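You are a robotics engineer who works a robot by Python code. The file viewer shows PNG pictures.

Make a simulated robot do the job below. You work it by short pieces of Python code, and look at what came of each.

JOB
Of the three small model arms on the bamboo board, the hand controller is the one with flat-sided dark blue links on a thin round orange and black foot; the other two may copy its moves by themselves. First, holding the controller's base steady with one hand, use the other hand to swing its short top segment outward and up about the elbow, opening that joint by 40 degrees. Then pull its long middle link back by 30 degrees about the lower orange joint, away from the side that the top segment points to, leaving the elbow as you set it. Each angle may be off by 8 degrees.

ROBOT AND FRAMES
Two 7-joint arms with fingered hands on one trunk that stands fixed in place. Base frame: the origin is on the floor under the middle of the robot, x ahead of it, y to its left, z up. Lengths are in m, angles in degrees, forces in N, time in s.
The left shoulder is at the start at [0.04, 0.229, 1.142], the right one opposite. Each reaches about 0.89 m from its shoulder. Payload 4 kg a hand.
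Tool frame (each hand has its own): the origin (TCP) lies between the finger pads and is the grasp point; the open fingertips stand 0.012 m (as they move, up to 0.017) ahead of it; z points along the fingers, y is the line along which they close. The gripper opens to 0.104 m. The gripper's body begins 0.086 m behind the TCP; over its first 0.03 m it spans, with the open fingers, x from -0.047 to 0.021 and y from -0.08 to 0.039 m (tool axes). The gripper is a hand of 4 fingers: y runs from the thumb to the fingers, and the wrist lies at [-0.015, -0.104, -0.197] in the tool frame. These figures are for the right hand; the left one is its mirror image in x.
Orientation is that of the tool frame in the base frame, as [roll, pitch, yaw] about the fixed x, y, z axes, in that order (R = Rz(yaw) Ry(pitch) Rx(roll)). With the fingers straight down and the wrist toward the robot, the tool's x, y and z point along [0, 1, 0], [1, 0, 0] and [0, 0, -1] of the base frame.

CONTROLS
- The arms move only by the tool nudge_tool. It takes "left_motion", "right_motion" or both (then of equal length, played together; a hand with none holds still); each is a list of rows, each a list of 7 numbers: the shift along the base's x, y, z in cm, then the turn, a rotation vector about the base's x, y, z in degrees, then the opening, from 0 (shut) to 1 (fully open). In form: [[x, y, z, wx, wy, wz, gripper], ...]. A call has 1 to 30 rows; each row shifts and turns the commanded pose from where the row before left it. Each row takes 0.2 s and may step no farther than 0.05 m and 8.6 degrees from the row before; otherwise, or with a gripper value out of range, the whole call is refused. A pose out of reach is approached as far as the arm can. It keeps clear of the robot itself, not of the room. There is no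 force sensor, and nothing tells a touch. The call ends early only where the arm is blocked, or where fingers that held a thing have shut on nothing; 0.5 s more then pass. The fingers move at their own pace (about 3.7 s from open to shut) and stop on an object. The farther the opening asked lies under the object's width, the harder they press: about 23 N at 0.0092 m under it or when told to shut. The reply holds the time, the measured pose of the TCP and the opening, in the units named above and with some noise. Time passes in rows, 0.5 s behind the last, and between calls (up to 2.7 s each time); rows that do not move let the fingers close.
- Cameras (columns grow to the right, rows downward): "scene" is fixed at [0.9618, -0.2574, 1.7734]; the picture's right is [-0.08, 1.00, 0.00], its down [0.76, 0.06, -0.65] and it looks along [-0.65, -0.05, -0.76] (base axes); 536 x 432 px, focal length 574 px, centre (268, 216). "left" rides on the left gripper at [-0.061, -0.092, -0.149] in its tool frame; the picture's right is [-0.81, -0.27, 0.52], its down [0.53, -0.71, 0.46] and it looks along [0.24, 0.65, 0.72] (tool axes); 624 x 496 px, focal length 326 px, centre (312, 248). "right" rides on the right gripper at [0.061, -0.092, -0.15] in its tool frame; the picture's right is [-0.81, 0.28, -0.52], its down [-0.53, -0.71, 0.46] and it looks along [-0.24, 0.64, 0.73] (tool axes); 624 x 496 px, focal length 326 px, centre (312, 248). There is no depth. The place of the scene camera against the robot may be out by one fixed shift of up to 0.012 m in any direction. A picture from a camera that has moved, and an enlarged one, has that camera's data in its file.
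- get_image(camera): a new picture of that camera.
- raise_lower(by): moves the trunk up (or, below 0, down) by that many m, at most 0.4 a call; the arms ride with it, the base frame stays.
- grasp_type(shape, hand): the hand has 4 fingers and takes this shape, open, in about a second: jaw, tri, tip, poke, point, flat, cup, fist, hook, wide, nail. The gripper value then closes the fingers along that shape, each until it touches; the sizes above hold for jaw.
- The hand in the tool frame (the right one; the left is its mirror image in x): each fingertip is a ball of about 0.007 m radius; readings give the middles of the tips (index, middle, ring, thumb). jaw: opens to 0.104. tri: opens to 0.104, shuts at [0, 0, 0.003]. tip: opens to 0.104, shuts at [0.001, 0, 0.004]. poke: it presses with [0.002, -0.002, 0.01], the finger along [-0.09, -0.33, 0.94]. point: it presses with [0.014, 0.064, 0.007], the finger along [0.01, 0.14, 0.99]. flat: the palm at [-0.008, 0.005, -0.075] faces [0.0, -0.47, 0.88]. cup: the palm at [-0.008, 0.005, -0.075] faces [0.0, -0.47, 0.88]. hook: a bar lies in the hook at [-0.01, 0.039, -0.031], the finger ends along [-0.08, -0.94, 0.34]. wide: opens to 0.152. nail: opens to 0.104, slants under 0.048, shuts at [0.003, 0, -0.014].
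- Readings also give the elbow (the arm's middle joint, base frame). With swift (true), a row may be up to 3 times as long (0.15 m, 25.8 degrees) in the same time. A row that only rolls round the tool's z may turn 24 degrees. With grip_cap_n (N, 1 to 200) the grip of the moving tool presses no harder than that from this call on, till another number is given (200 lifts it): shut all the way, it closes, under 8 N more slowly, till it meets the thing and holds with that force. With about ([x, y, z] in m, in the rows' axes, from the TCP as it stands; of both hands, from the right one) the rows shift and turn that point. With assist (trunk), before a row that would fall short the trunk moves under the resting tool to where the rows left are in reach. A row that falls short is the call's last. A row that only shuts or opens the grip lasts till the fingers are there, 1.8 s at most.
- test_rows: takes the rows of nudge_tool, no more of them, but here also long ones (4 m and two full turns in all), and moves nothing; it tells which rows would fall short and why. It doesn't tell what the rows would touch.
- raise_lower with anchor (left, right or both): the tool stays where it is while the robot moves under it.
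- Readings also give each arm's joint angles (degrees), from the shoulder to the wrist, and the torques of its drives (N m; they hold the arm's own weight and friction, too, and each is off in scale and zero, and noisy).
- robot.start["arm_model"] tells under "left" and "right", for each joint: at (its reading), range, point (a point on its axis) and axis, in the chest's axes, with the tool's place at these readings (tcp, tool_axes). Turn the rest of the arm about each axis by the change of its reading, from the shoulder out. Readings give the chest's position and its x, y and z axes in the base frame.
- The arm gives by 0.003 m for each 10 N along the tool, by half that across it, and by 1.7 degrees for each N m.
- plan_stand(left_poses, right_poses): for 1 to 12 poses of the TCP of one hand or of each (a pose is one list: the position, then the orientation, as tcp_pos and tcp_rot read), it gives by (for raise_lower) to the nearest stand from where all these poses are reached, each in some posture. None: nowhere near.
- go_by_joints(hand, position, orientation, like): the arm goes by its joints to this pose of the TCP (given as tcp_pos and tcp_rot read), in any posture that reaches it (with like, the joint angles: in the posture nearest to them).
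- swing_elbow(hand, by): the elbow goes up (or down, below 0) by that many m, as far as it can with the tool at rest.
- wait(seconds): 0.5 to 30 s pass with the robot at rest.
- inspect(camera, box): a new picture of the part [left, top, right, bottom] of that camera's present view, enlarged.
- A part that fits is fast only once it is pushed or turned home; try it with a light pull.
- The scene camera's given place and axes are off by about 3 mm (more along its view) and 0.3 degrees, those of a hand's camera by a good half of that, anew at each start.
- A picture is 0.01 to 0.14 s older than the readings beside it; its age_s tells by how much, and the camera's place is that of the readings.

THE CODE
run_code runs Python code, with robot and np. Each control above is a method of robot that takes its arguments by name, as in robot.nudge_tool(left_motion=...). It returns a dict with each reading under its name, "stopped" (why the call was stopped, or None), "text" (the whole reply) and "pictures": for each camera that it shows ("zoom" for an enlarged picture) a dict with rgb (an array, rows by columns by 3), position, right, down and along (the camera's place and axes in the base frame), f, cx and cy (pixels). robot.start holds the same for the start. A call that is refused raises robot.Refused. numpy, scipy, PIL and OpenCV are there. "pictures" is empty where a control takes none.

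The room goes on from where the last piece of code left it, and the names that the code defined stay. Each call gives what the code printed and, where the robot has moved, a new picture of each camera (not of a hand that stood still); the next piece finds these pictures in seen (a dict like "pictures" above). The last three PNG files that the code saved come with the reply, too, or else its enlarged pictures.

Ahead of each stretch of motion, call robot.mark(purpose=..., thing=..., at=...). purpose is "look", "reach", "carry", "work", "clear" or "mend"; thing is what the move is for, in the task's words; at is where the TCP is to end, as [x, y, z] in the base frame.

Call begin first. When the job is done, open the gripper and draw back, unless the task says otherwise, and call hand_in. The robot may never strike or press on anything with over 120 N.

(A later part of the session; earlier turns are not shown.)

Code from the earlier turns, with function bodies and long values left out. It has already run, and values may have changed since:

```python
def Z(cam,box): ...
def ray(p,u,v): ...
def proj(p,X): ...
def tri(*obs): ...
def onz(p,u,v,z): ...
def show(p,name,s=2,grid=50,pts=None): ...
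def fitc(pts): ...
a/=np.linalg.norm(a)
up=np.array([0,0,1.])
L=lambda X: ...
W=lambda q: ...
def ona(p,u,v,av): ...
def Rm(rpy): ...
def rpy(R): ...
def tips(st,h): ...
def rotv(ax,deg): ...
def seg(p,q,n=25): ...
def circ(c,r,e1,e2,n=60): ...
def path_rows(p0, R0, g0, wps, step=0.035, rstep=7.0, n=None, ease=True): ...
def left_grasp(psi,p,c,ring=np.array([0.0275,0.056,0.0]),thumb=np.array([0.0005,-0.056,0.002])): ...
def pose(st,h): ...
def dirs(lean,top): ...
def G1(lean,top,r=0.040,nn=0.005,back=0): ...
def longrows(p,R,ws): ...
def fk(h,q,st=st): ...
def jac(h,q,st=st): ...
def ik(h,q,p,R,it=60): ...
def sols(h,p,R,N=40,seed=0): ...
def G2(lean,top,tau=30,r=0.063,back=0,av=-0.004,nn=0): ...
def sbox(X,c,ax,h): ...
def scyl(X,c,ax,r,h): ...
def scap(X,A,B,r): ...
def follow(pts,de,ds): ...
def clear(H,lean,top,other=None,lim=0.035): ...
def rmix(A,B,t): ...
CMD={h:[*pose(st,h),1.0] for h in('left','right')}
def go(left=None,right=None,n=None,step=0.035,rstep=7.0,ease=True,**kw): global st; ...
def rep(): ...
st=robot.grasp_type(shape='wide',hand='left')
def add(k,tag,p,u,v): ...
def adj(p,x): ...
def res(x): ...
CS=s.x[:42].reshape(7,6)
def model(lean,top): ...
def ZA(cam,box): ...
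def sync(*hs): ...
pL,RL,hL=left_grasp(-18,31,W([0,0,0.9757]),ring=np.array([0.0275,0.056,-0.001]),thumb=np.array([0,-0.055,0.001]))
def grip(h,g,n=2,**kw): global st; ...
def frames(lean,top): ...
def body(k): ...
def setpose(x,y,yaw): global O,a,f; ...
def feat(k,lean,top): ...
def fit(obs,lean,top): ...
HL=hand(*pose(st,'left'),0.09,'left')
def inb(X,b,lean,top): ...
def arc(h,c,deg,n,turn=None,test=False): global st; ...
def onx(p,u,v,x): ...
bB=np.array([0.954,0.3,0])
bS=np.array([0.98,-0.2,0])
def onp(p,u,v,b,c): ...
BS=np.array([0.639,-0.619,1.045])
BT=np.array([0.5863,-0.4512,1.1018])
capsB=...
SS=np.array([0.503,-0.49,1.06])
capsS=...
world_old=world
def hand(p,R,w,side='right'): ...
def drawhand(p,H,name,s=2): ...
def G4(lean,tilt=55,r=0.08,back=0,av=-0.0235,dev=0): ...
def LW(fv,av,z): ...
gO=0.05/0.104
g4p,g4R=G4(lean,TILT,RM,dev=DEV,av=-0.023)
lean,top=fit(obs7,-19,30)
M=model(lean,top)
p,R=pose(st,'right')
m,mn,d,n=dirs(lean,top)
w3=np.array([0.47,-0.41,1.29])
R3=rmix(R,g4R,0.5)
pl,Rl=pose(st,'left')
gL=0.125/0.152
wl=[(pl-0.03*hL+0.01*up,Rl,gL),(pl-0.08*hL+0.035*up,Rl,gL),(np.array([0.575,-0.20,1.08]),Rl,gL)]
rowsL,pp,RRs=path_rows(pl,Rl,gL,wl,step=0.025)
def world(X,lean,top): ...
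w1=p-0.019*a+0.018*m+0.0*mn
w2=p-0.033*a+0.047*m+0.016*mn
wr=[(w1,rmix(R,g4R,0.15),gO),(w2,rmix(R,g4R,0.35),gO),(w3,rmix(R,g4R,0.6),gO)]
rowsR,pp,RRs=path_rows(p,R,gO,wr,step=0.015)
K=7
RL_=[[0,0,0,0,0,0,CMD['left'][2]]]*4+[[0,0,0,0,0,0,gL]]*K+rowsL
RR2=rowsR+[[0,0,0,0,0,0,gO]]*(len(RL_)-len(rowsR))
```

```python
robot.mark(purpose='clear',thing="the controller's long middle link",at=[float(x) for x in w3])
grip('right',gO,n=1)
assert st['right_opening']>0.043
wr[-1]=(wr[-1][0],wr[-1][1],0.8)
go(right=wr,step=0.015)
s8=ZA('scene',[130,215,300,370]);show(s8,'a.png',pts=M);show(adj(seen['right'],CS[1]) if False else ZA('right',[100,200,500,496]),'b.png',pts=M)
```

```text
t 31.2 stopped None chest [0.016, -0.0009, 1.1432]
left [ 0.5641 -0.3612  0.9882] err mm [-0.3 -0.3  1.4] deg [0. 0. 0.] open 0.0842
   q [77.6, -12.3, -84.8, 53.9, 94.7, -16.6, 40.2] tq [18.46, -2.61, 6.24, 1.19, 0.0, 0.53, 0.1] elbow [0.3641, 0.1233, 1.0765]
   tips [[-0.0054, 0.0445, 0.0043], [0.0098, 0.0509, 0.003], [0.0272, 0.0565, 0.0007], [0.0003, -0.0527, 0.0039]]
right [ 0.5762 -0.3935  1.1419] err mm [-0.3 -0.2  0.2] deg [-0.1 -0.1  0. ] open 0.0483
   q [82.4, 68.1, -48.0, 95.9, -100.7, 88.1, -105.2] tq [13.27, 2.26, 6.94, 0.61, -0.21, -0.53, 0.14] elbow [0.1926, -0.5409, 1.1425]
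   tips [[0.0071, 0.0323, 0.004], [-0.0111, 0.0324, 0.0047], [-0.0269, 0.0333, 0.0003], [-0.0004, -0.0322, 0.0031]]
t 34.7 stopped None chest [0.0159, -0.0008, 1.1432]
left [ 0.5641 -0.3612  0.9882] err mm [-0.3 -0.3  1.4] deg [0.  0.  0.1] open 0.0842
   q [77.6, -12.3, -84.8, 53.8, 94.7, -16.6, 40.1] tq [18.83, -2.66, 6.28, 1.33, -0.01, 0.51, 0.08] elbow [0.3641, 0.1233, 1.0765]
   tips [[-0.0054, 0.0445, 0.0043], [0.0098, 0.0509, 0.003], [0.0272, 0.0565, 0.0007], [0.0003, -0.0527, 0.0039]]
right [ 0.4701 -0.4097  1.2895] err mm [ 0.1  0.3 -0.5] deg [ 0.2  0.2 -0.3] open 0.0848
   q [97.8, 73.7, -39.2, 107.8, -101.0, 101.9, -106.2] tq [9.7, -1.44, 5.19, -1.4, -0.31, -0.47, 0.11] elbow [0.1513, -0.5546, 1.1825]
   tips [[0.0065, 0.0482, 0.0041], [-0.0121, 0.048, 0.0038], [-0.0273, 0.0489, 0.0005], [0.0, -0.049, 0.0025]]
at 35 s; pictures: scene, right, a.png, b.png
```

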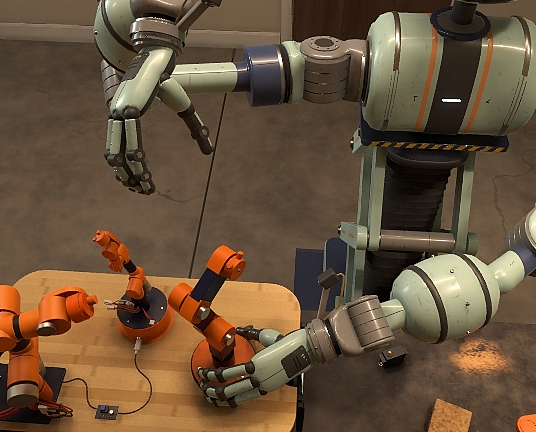

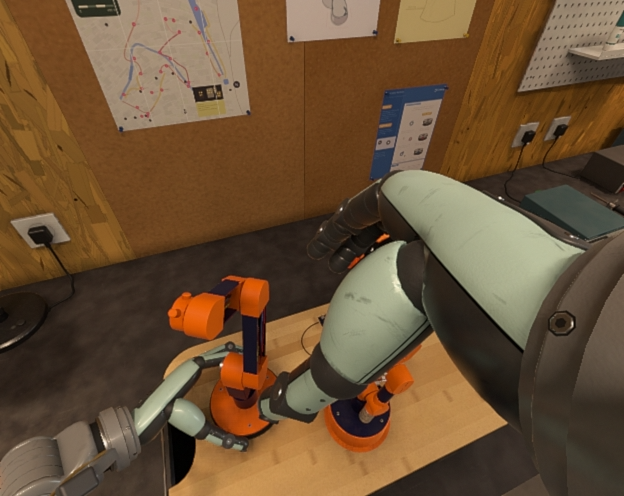

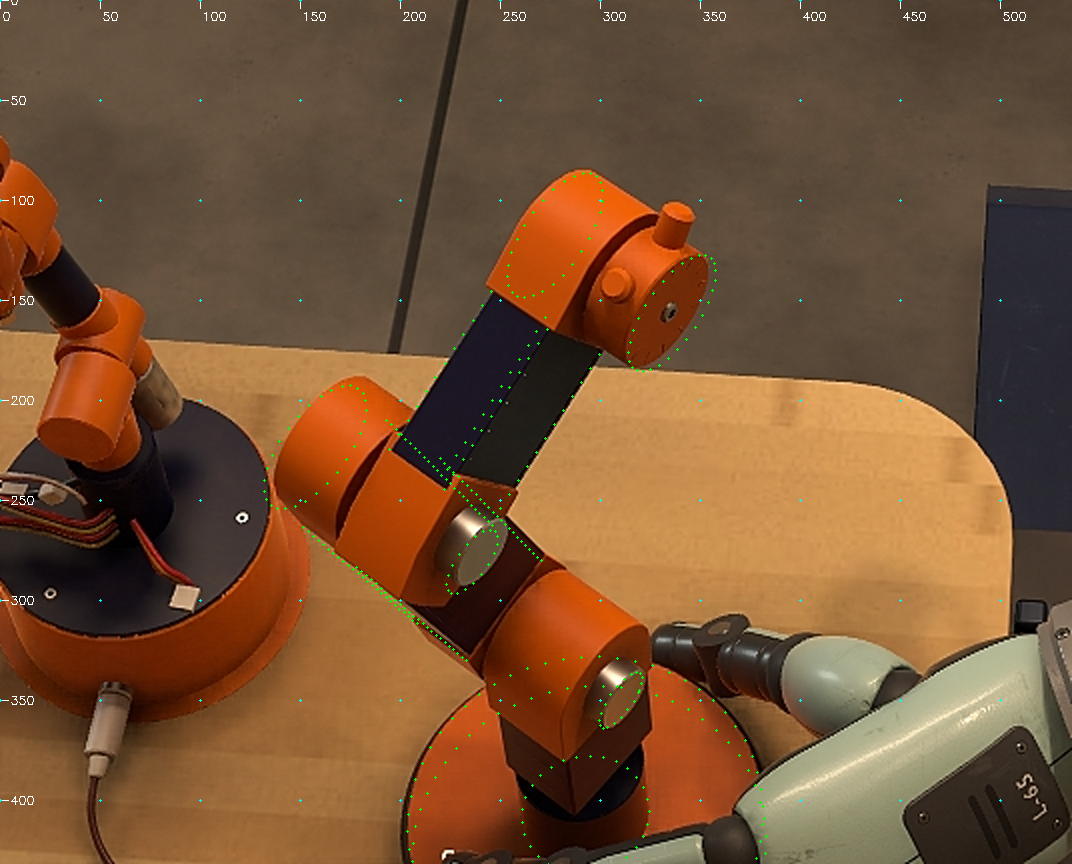

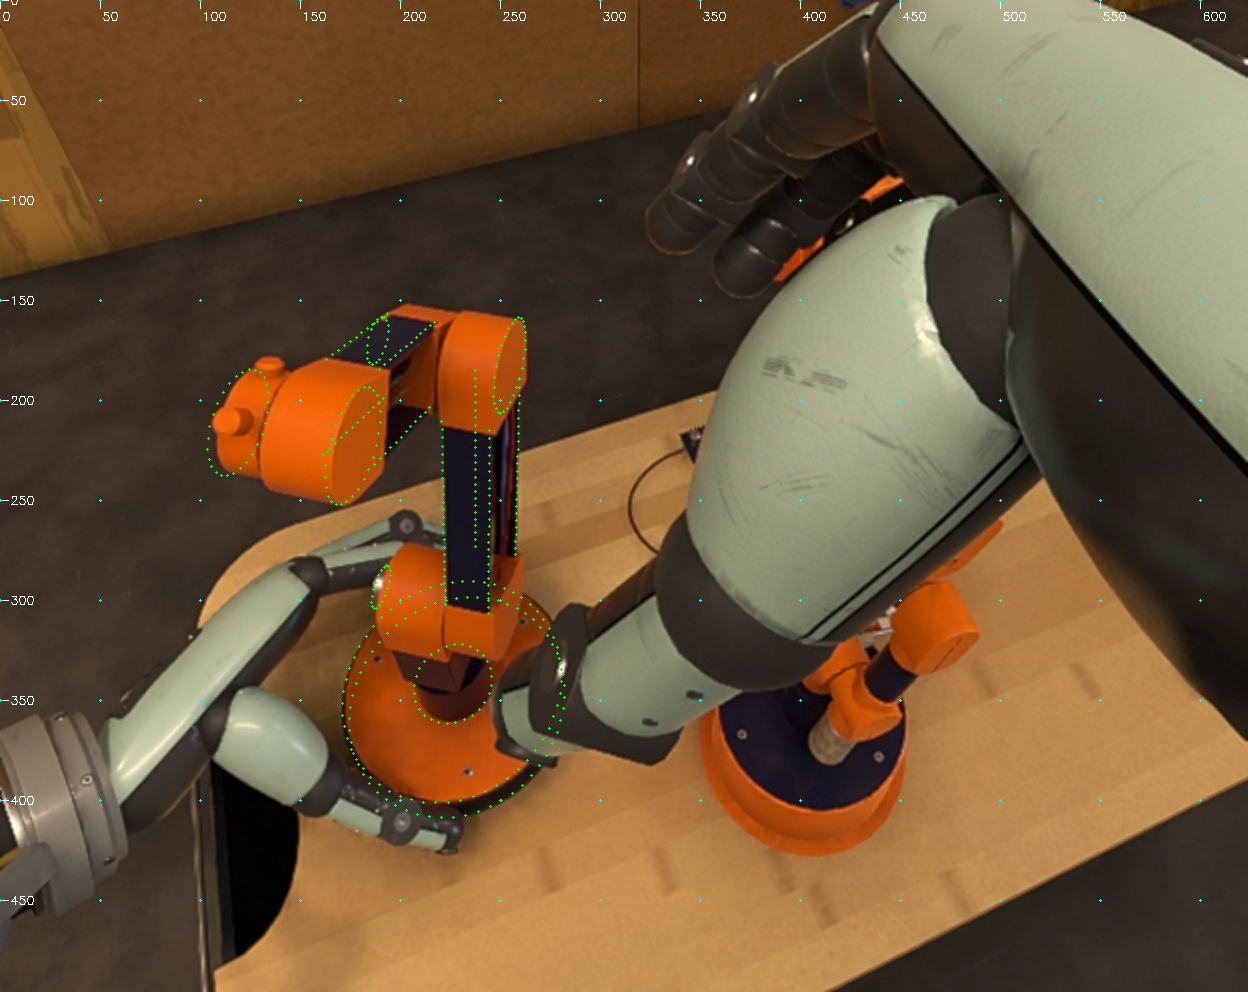

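```python
robot.mark(purpose='clear',thing="the controller's base",at=[float(x) for x in wl[-1][0]])
grip('left',gL,n=1)
assert st['left_opening']>0.115
go(left=wl,step=0.025)
s9=ZA('scene',[150,235,290,405]);r9=ZA('right',[150,262,330,442]);l9=ZA('left',[280,60,624,400])
show(s9,'a.png');show(r9,'b.png');show(l9,'c.png')
```

```text
t 36.6 stopped None chest [0.0161, -0.001, 1.1432]
left [ 0.5649 -0.3603  0.9853] err mm [ 0.5  0.6 -1.5] deg [0.1 0.1 0.1] open 0.1207
   q [77.6, -12.4, -84.8, 53.8, 94.7, -16.7, 40.3] tq [20.31, -3.06, 7.53, 1.45, 0.01, 1.25, 0.1] elbow [0.3641, 0.1233, 1.0765]
   tips [[-0.0064, 0.068, -0.0023], [0.0109, 0.0699, -0.0015], [0.0279, 0.0714, -0.0071], [0.0001, -0.0705, -0.0039]]
right [ 0.4702 -0.4101  1.2897] err mm [ 0.2 -0.1 -0.3] deg [ 0.1  0.2 -0.4] open 0.0848
   q [97.8, 73.7, -39.2, 107.7, -101.0, 102.0, -106.3] tq [9.12, -1.1, 5.02, -1.24, -0.44, -0.58, 0.13] elbow [0.1513, -0.5546, 1.1825]
   tips [[0.0065, 0.0482, 0.0041], [-0.0121, 0.048, 0.0038], [-0.0273, 0.0489, 0.0005], [0.0, -0.049, 0.0025]]
t 38.9 stopped None chest [0.0158, -0.0001, 1.1415]
left [ 0.5754 -0.1986  1.08  ] err mm [0.4 1.4 0. ] deg [0.5 0.3 0.3] open 0.1207
   q [88.1, 15.2, -84.7, 82.9, 97.0, -21.9, 50.3] tq [20.36, 0.24, 9.96, 0.12, 0.06, 1.17, 0.06] elbow [0.3814, 0.2905, 1.1345]
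   tips [[-0.0065, 0.0692, -0.0022], [0.0109, 0.0699, -0.0015], [0.0268, 0.0707, -0.0058], [0.0007, -0.0692, -0.0053]]
right [ 0.4695 -0.4113  1.2885] err mm [-0.5 -1.3 -1.5] deg [-0.4 -0.3 -0.4] open 0.0848
   q [97.8, 73.8, -39.2, 108.0, -101.3, 101.7, -106.5] tq [9.29, -2.04, 4.95, -0.96, -0.43, -0.61, 0.08] elbow [0.1465, -0.5532, 1.183]
   tips [[0.0065, 0.0482, 0.0041], [-0.0121, 0.048, 0.0038], [-0.0273, 0.0489, 0.0005], [0.0, -0.049, 0.0025]]
at 39 s; pictures: scene, left, a.png, b.png, c.png
```

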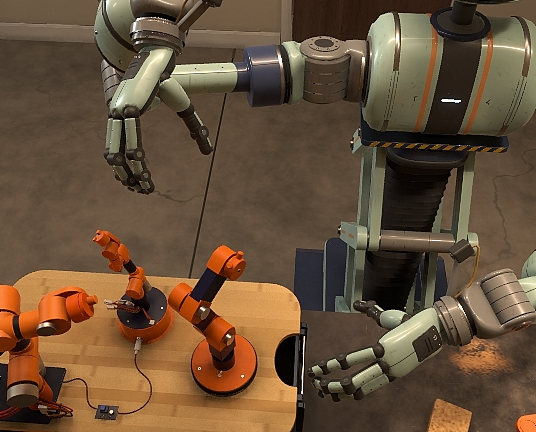

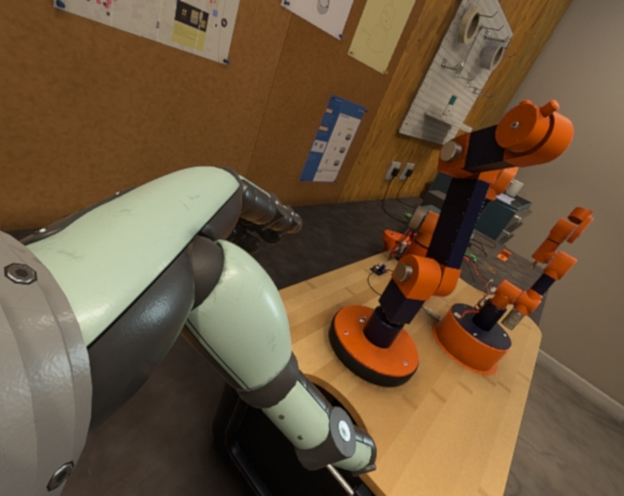

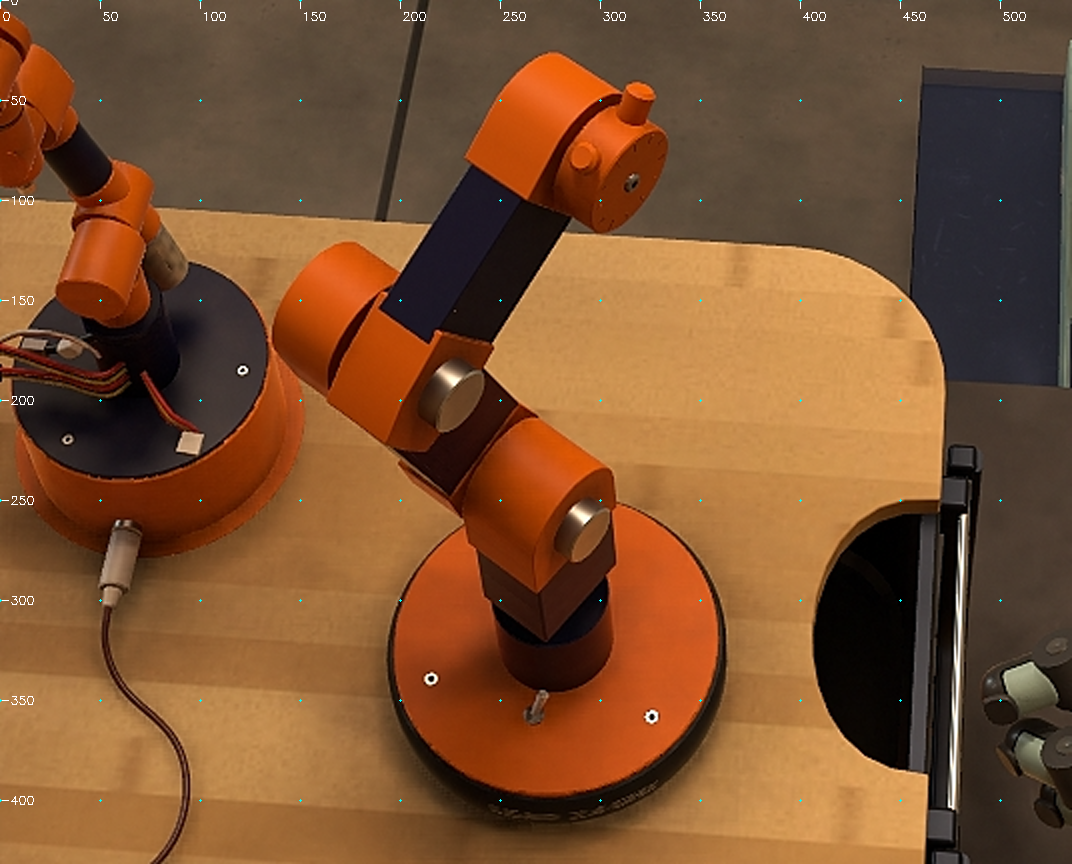

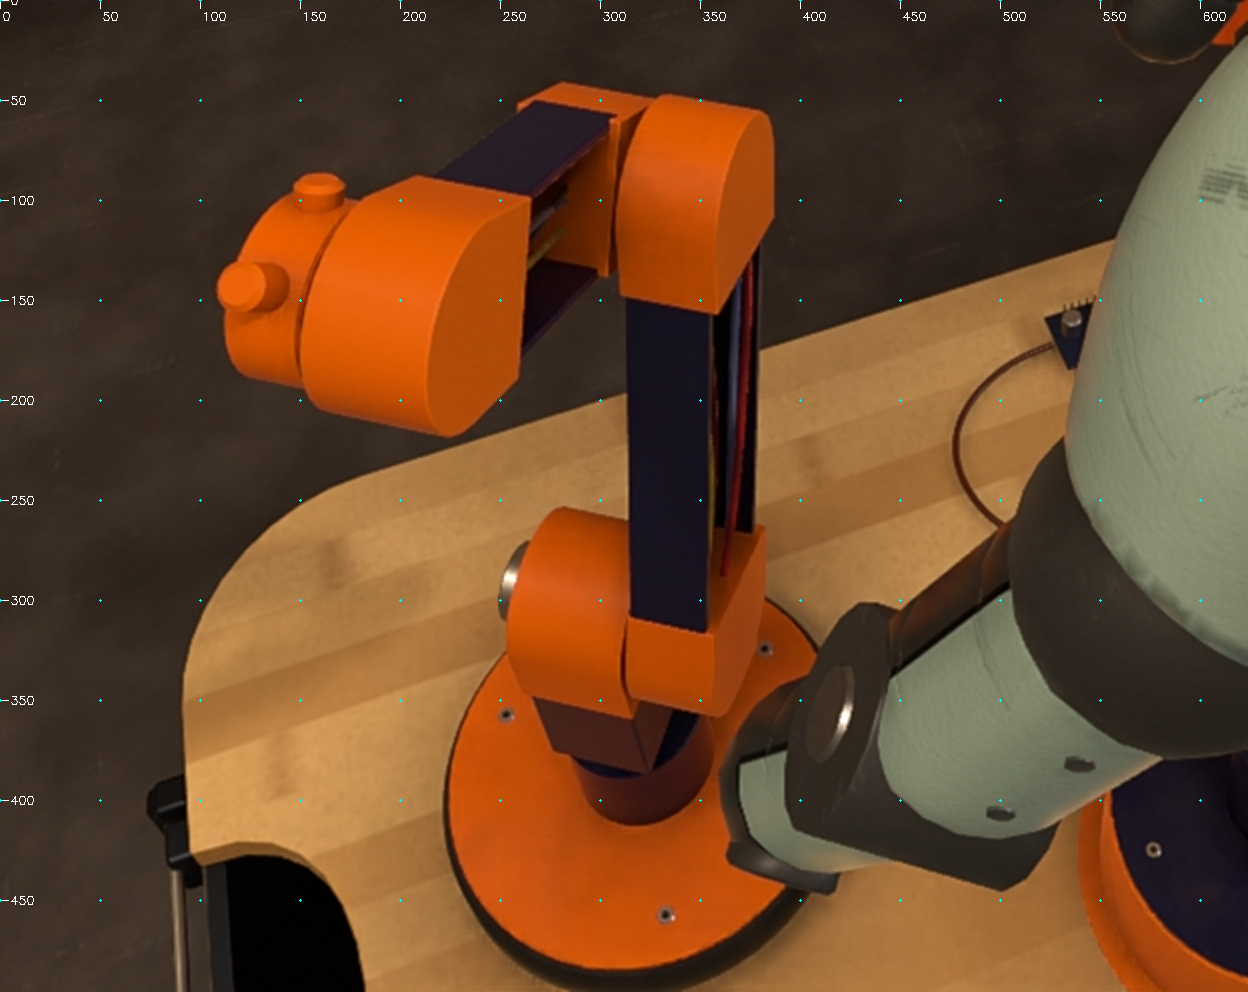

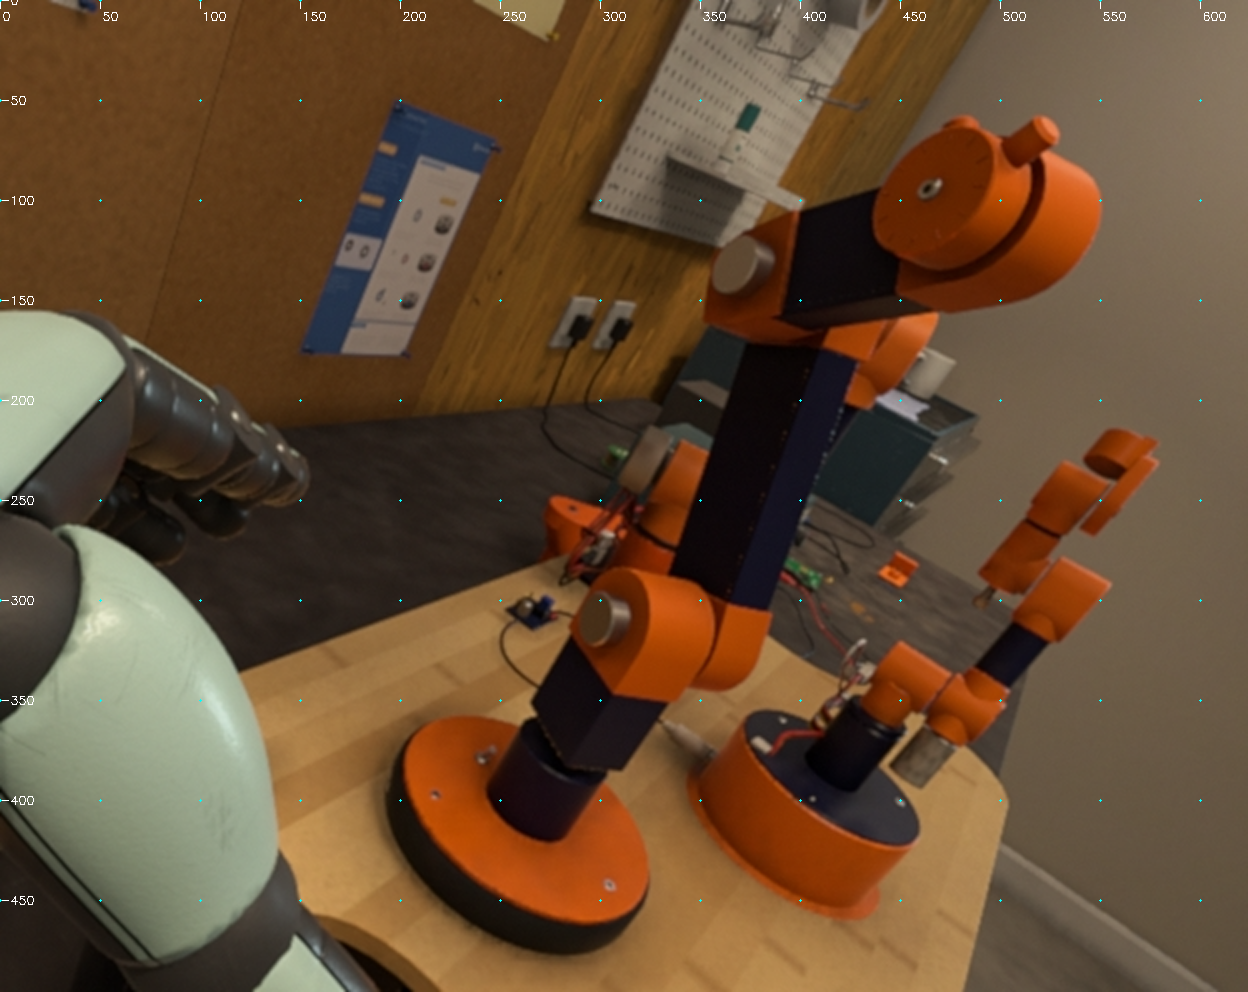

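```python
obs9=[('screw1',s9,215.5,339),('screw2',s9,326,358),('shcap',s9,295,269),('ecap',s9,229,199),('wscrew',s9,316,91.5),('knob',s9,291,78),('top_e_noncap',s9,191,154),('top_e_cap',s9,215,172),('top_w_noncap',s9,236,83),('top_w_cap',s9,261,99),('box_back_cap',s9,195,222),('box_back_noncap',s9,164,199),('shouse_front_cap',s9,308,253),
('screw1',r9,382.5,324.5),('screw2',r9,253,357.5),('screw3',r9,333,457.5),('ehouse_front_noncap',r9,358,157),('ehouse_back_noncap',r9,387,108),('lowblock_front_noncap',r9,357,317),('lowblock_back_noncap',r9,382.5,263),('wbox_back_noncap',r9,265,99),('wbox_back_cap',r9,208,88),('top_e_noncap',r9,308,58),('top_e_cap',r9,268,50),
('screw2',l9,217.5,397.5),('screw3',l9,304.5,442.5),('shcap',l9,298,309),('ecap',l9,367,132),('wscrew',l9,465,94),('shouse_front_cap',l9,306,347),('lowblock_front_noncap',l9,385,306)]
lean,top=fit(obs9,lean,top)
```

```text
cost 51.8 shift mm [ 0.6 -1.3  0. ] yaw 4.3 lean -17.8 top 28.7 elbow opened 39.8 link back 28.7 cam [ 1.2 -0.5  0.8 -0.4  0.8  1.  -0.9 -0.3  0.5]
at 39 s; pictures: none, as the robot has not moved
```

Request:
hand_in()

```text
Handed in.
```

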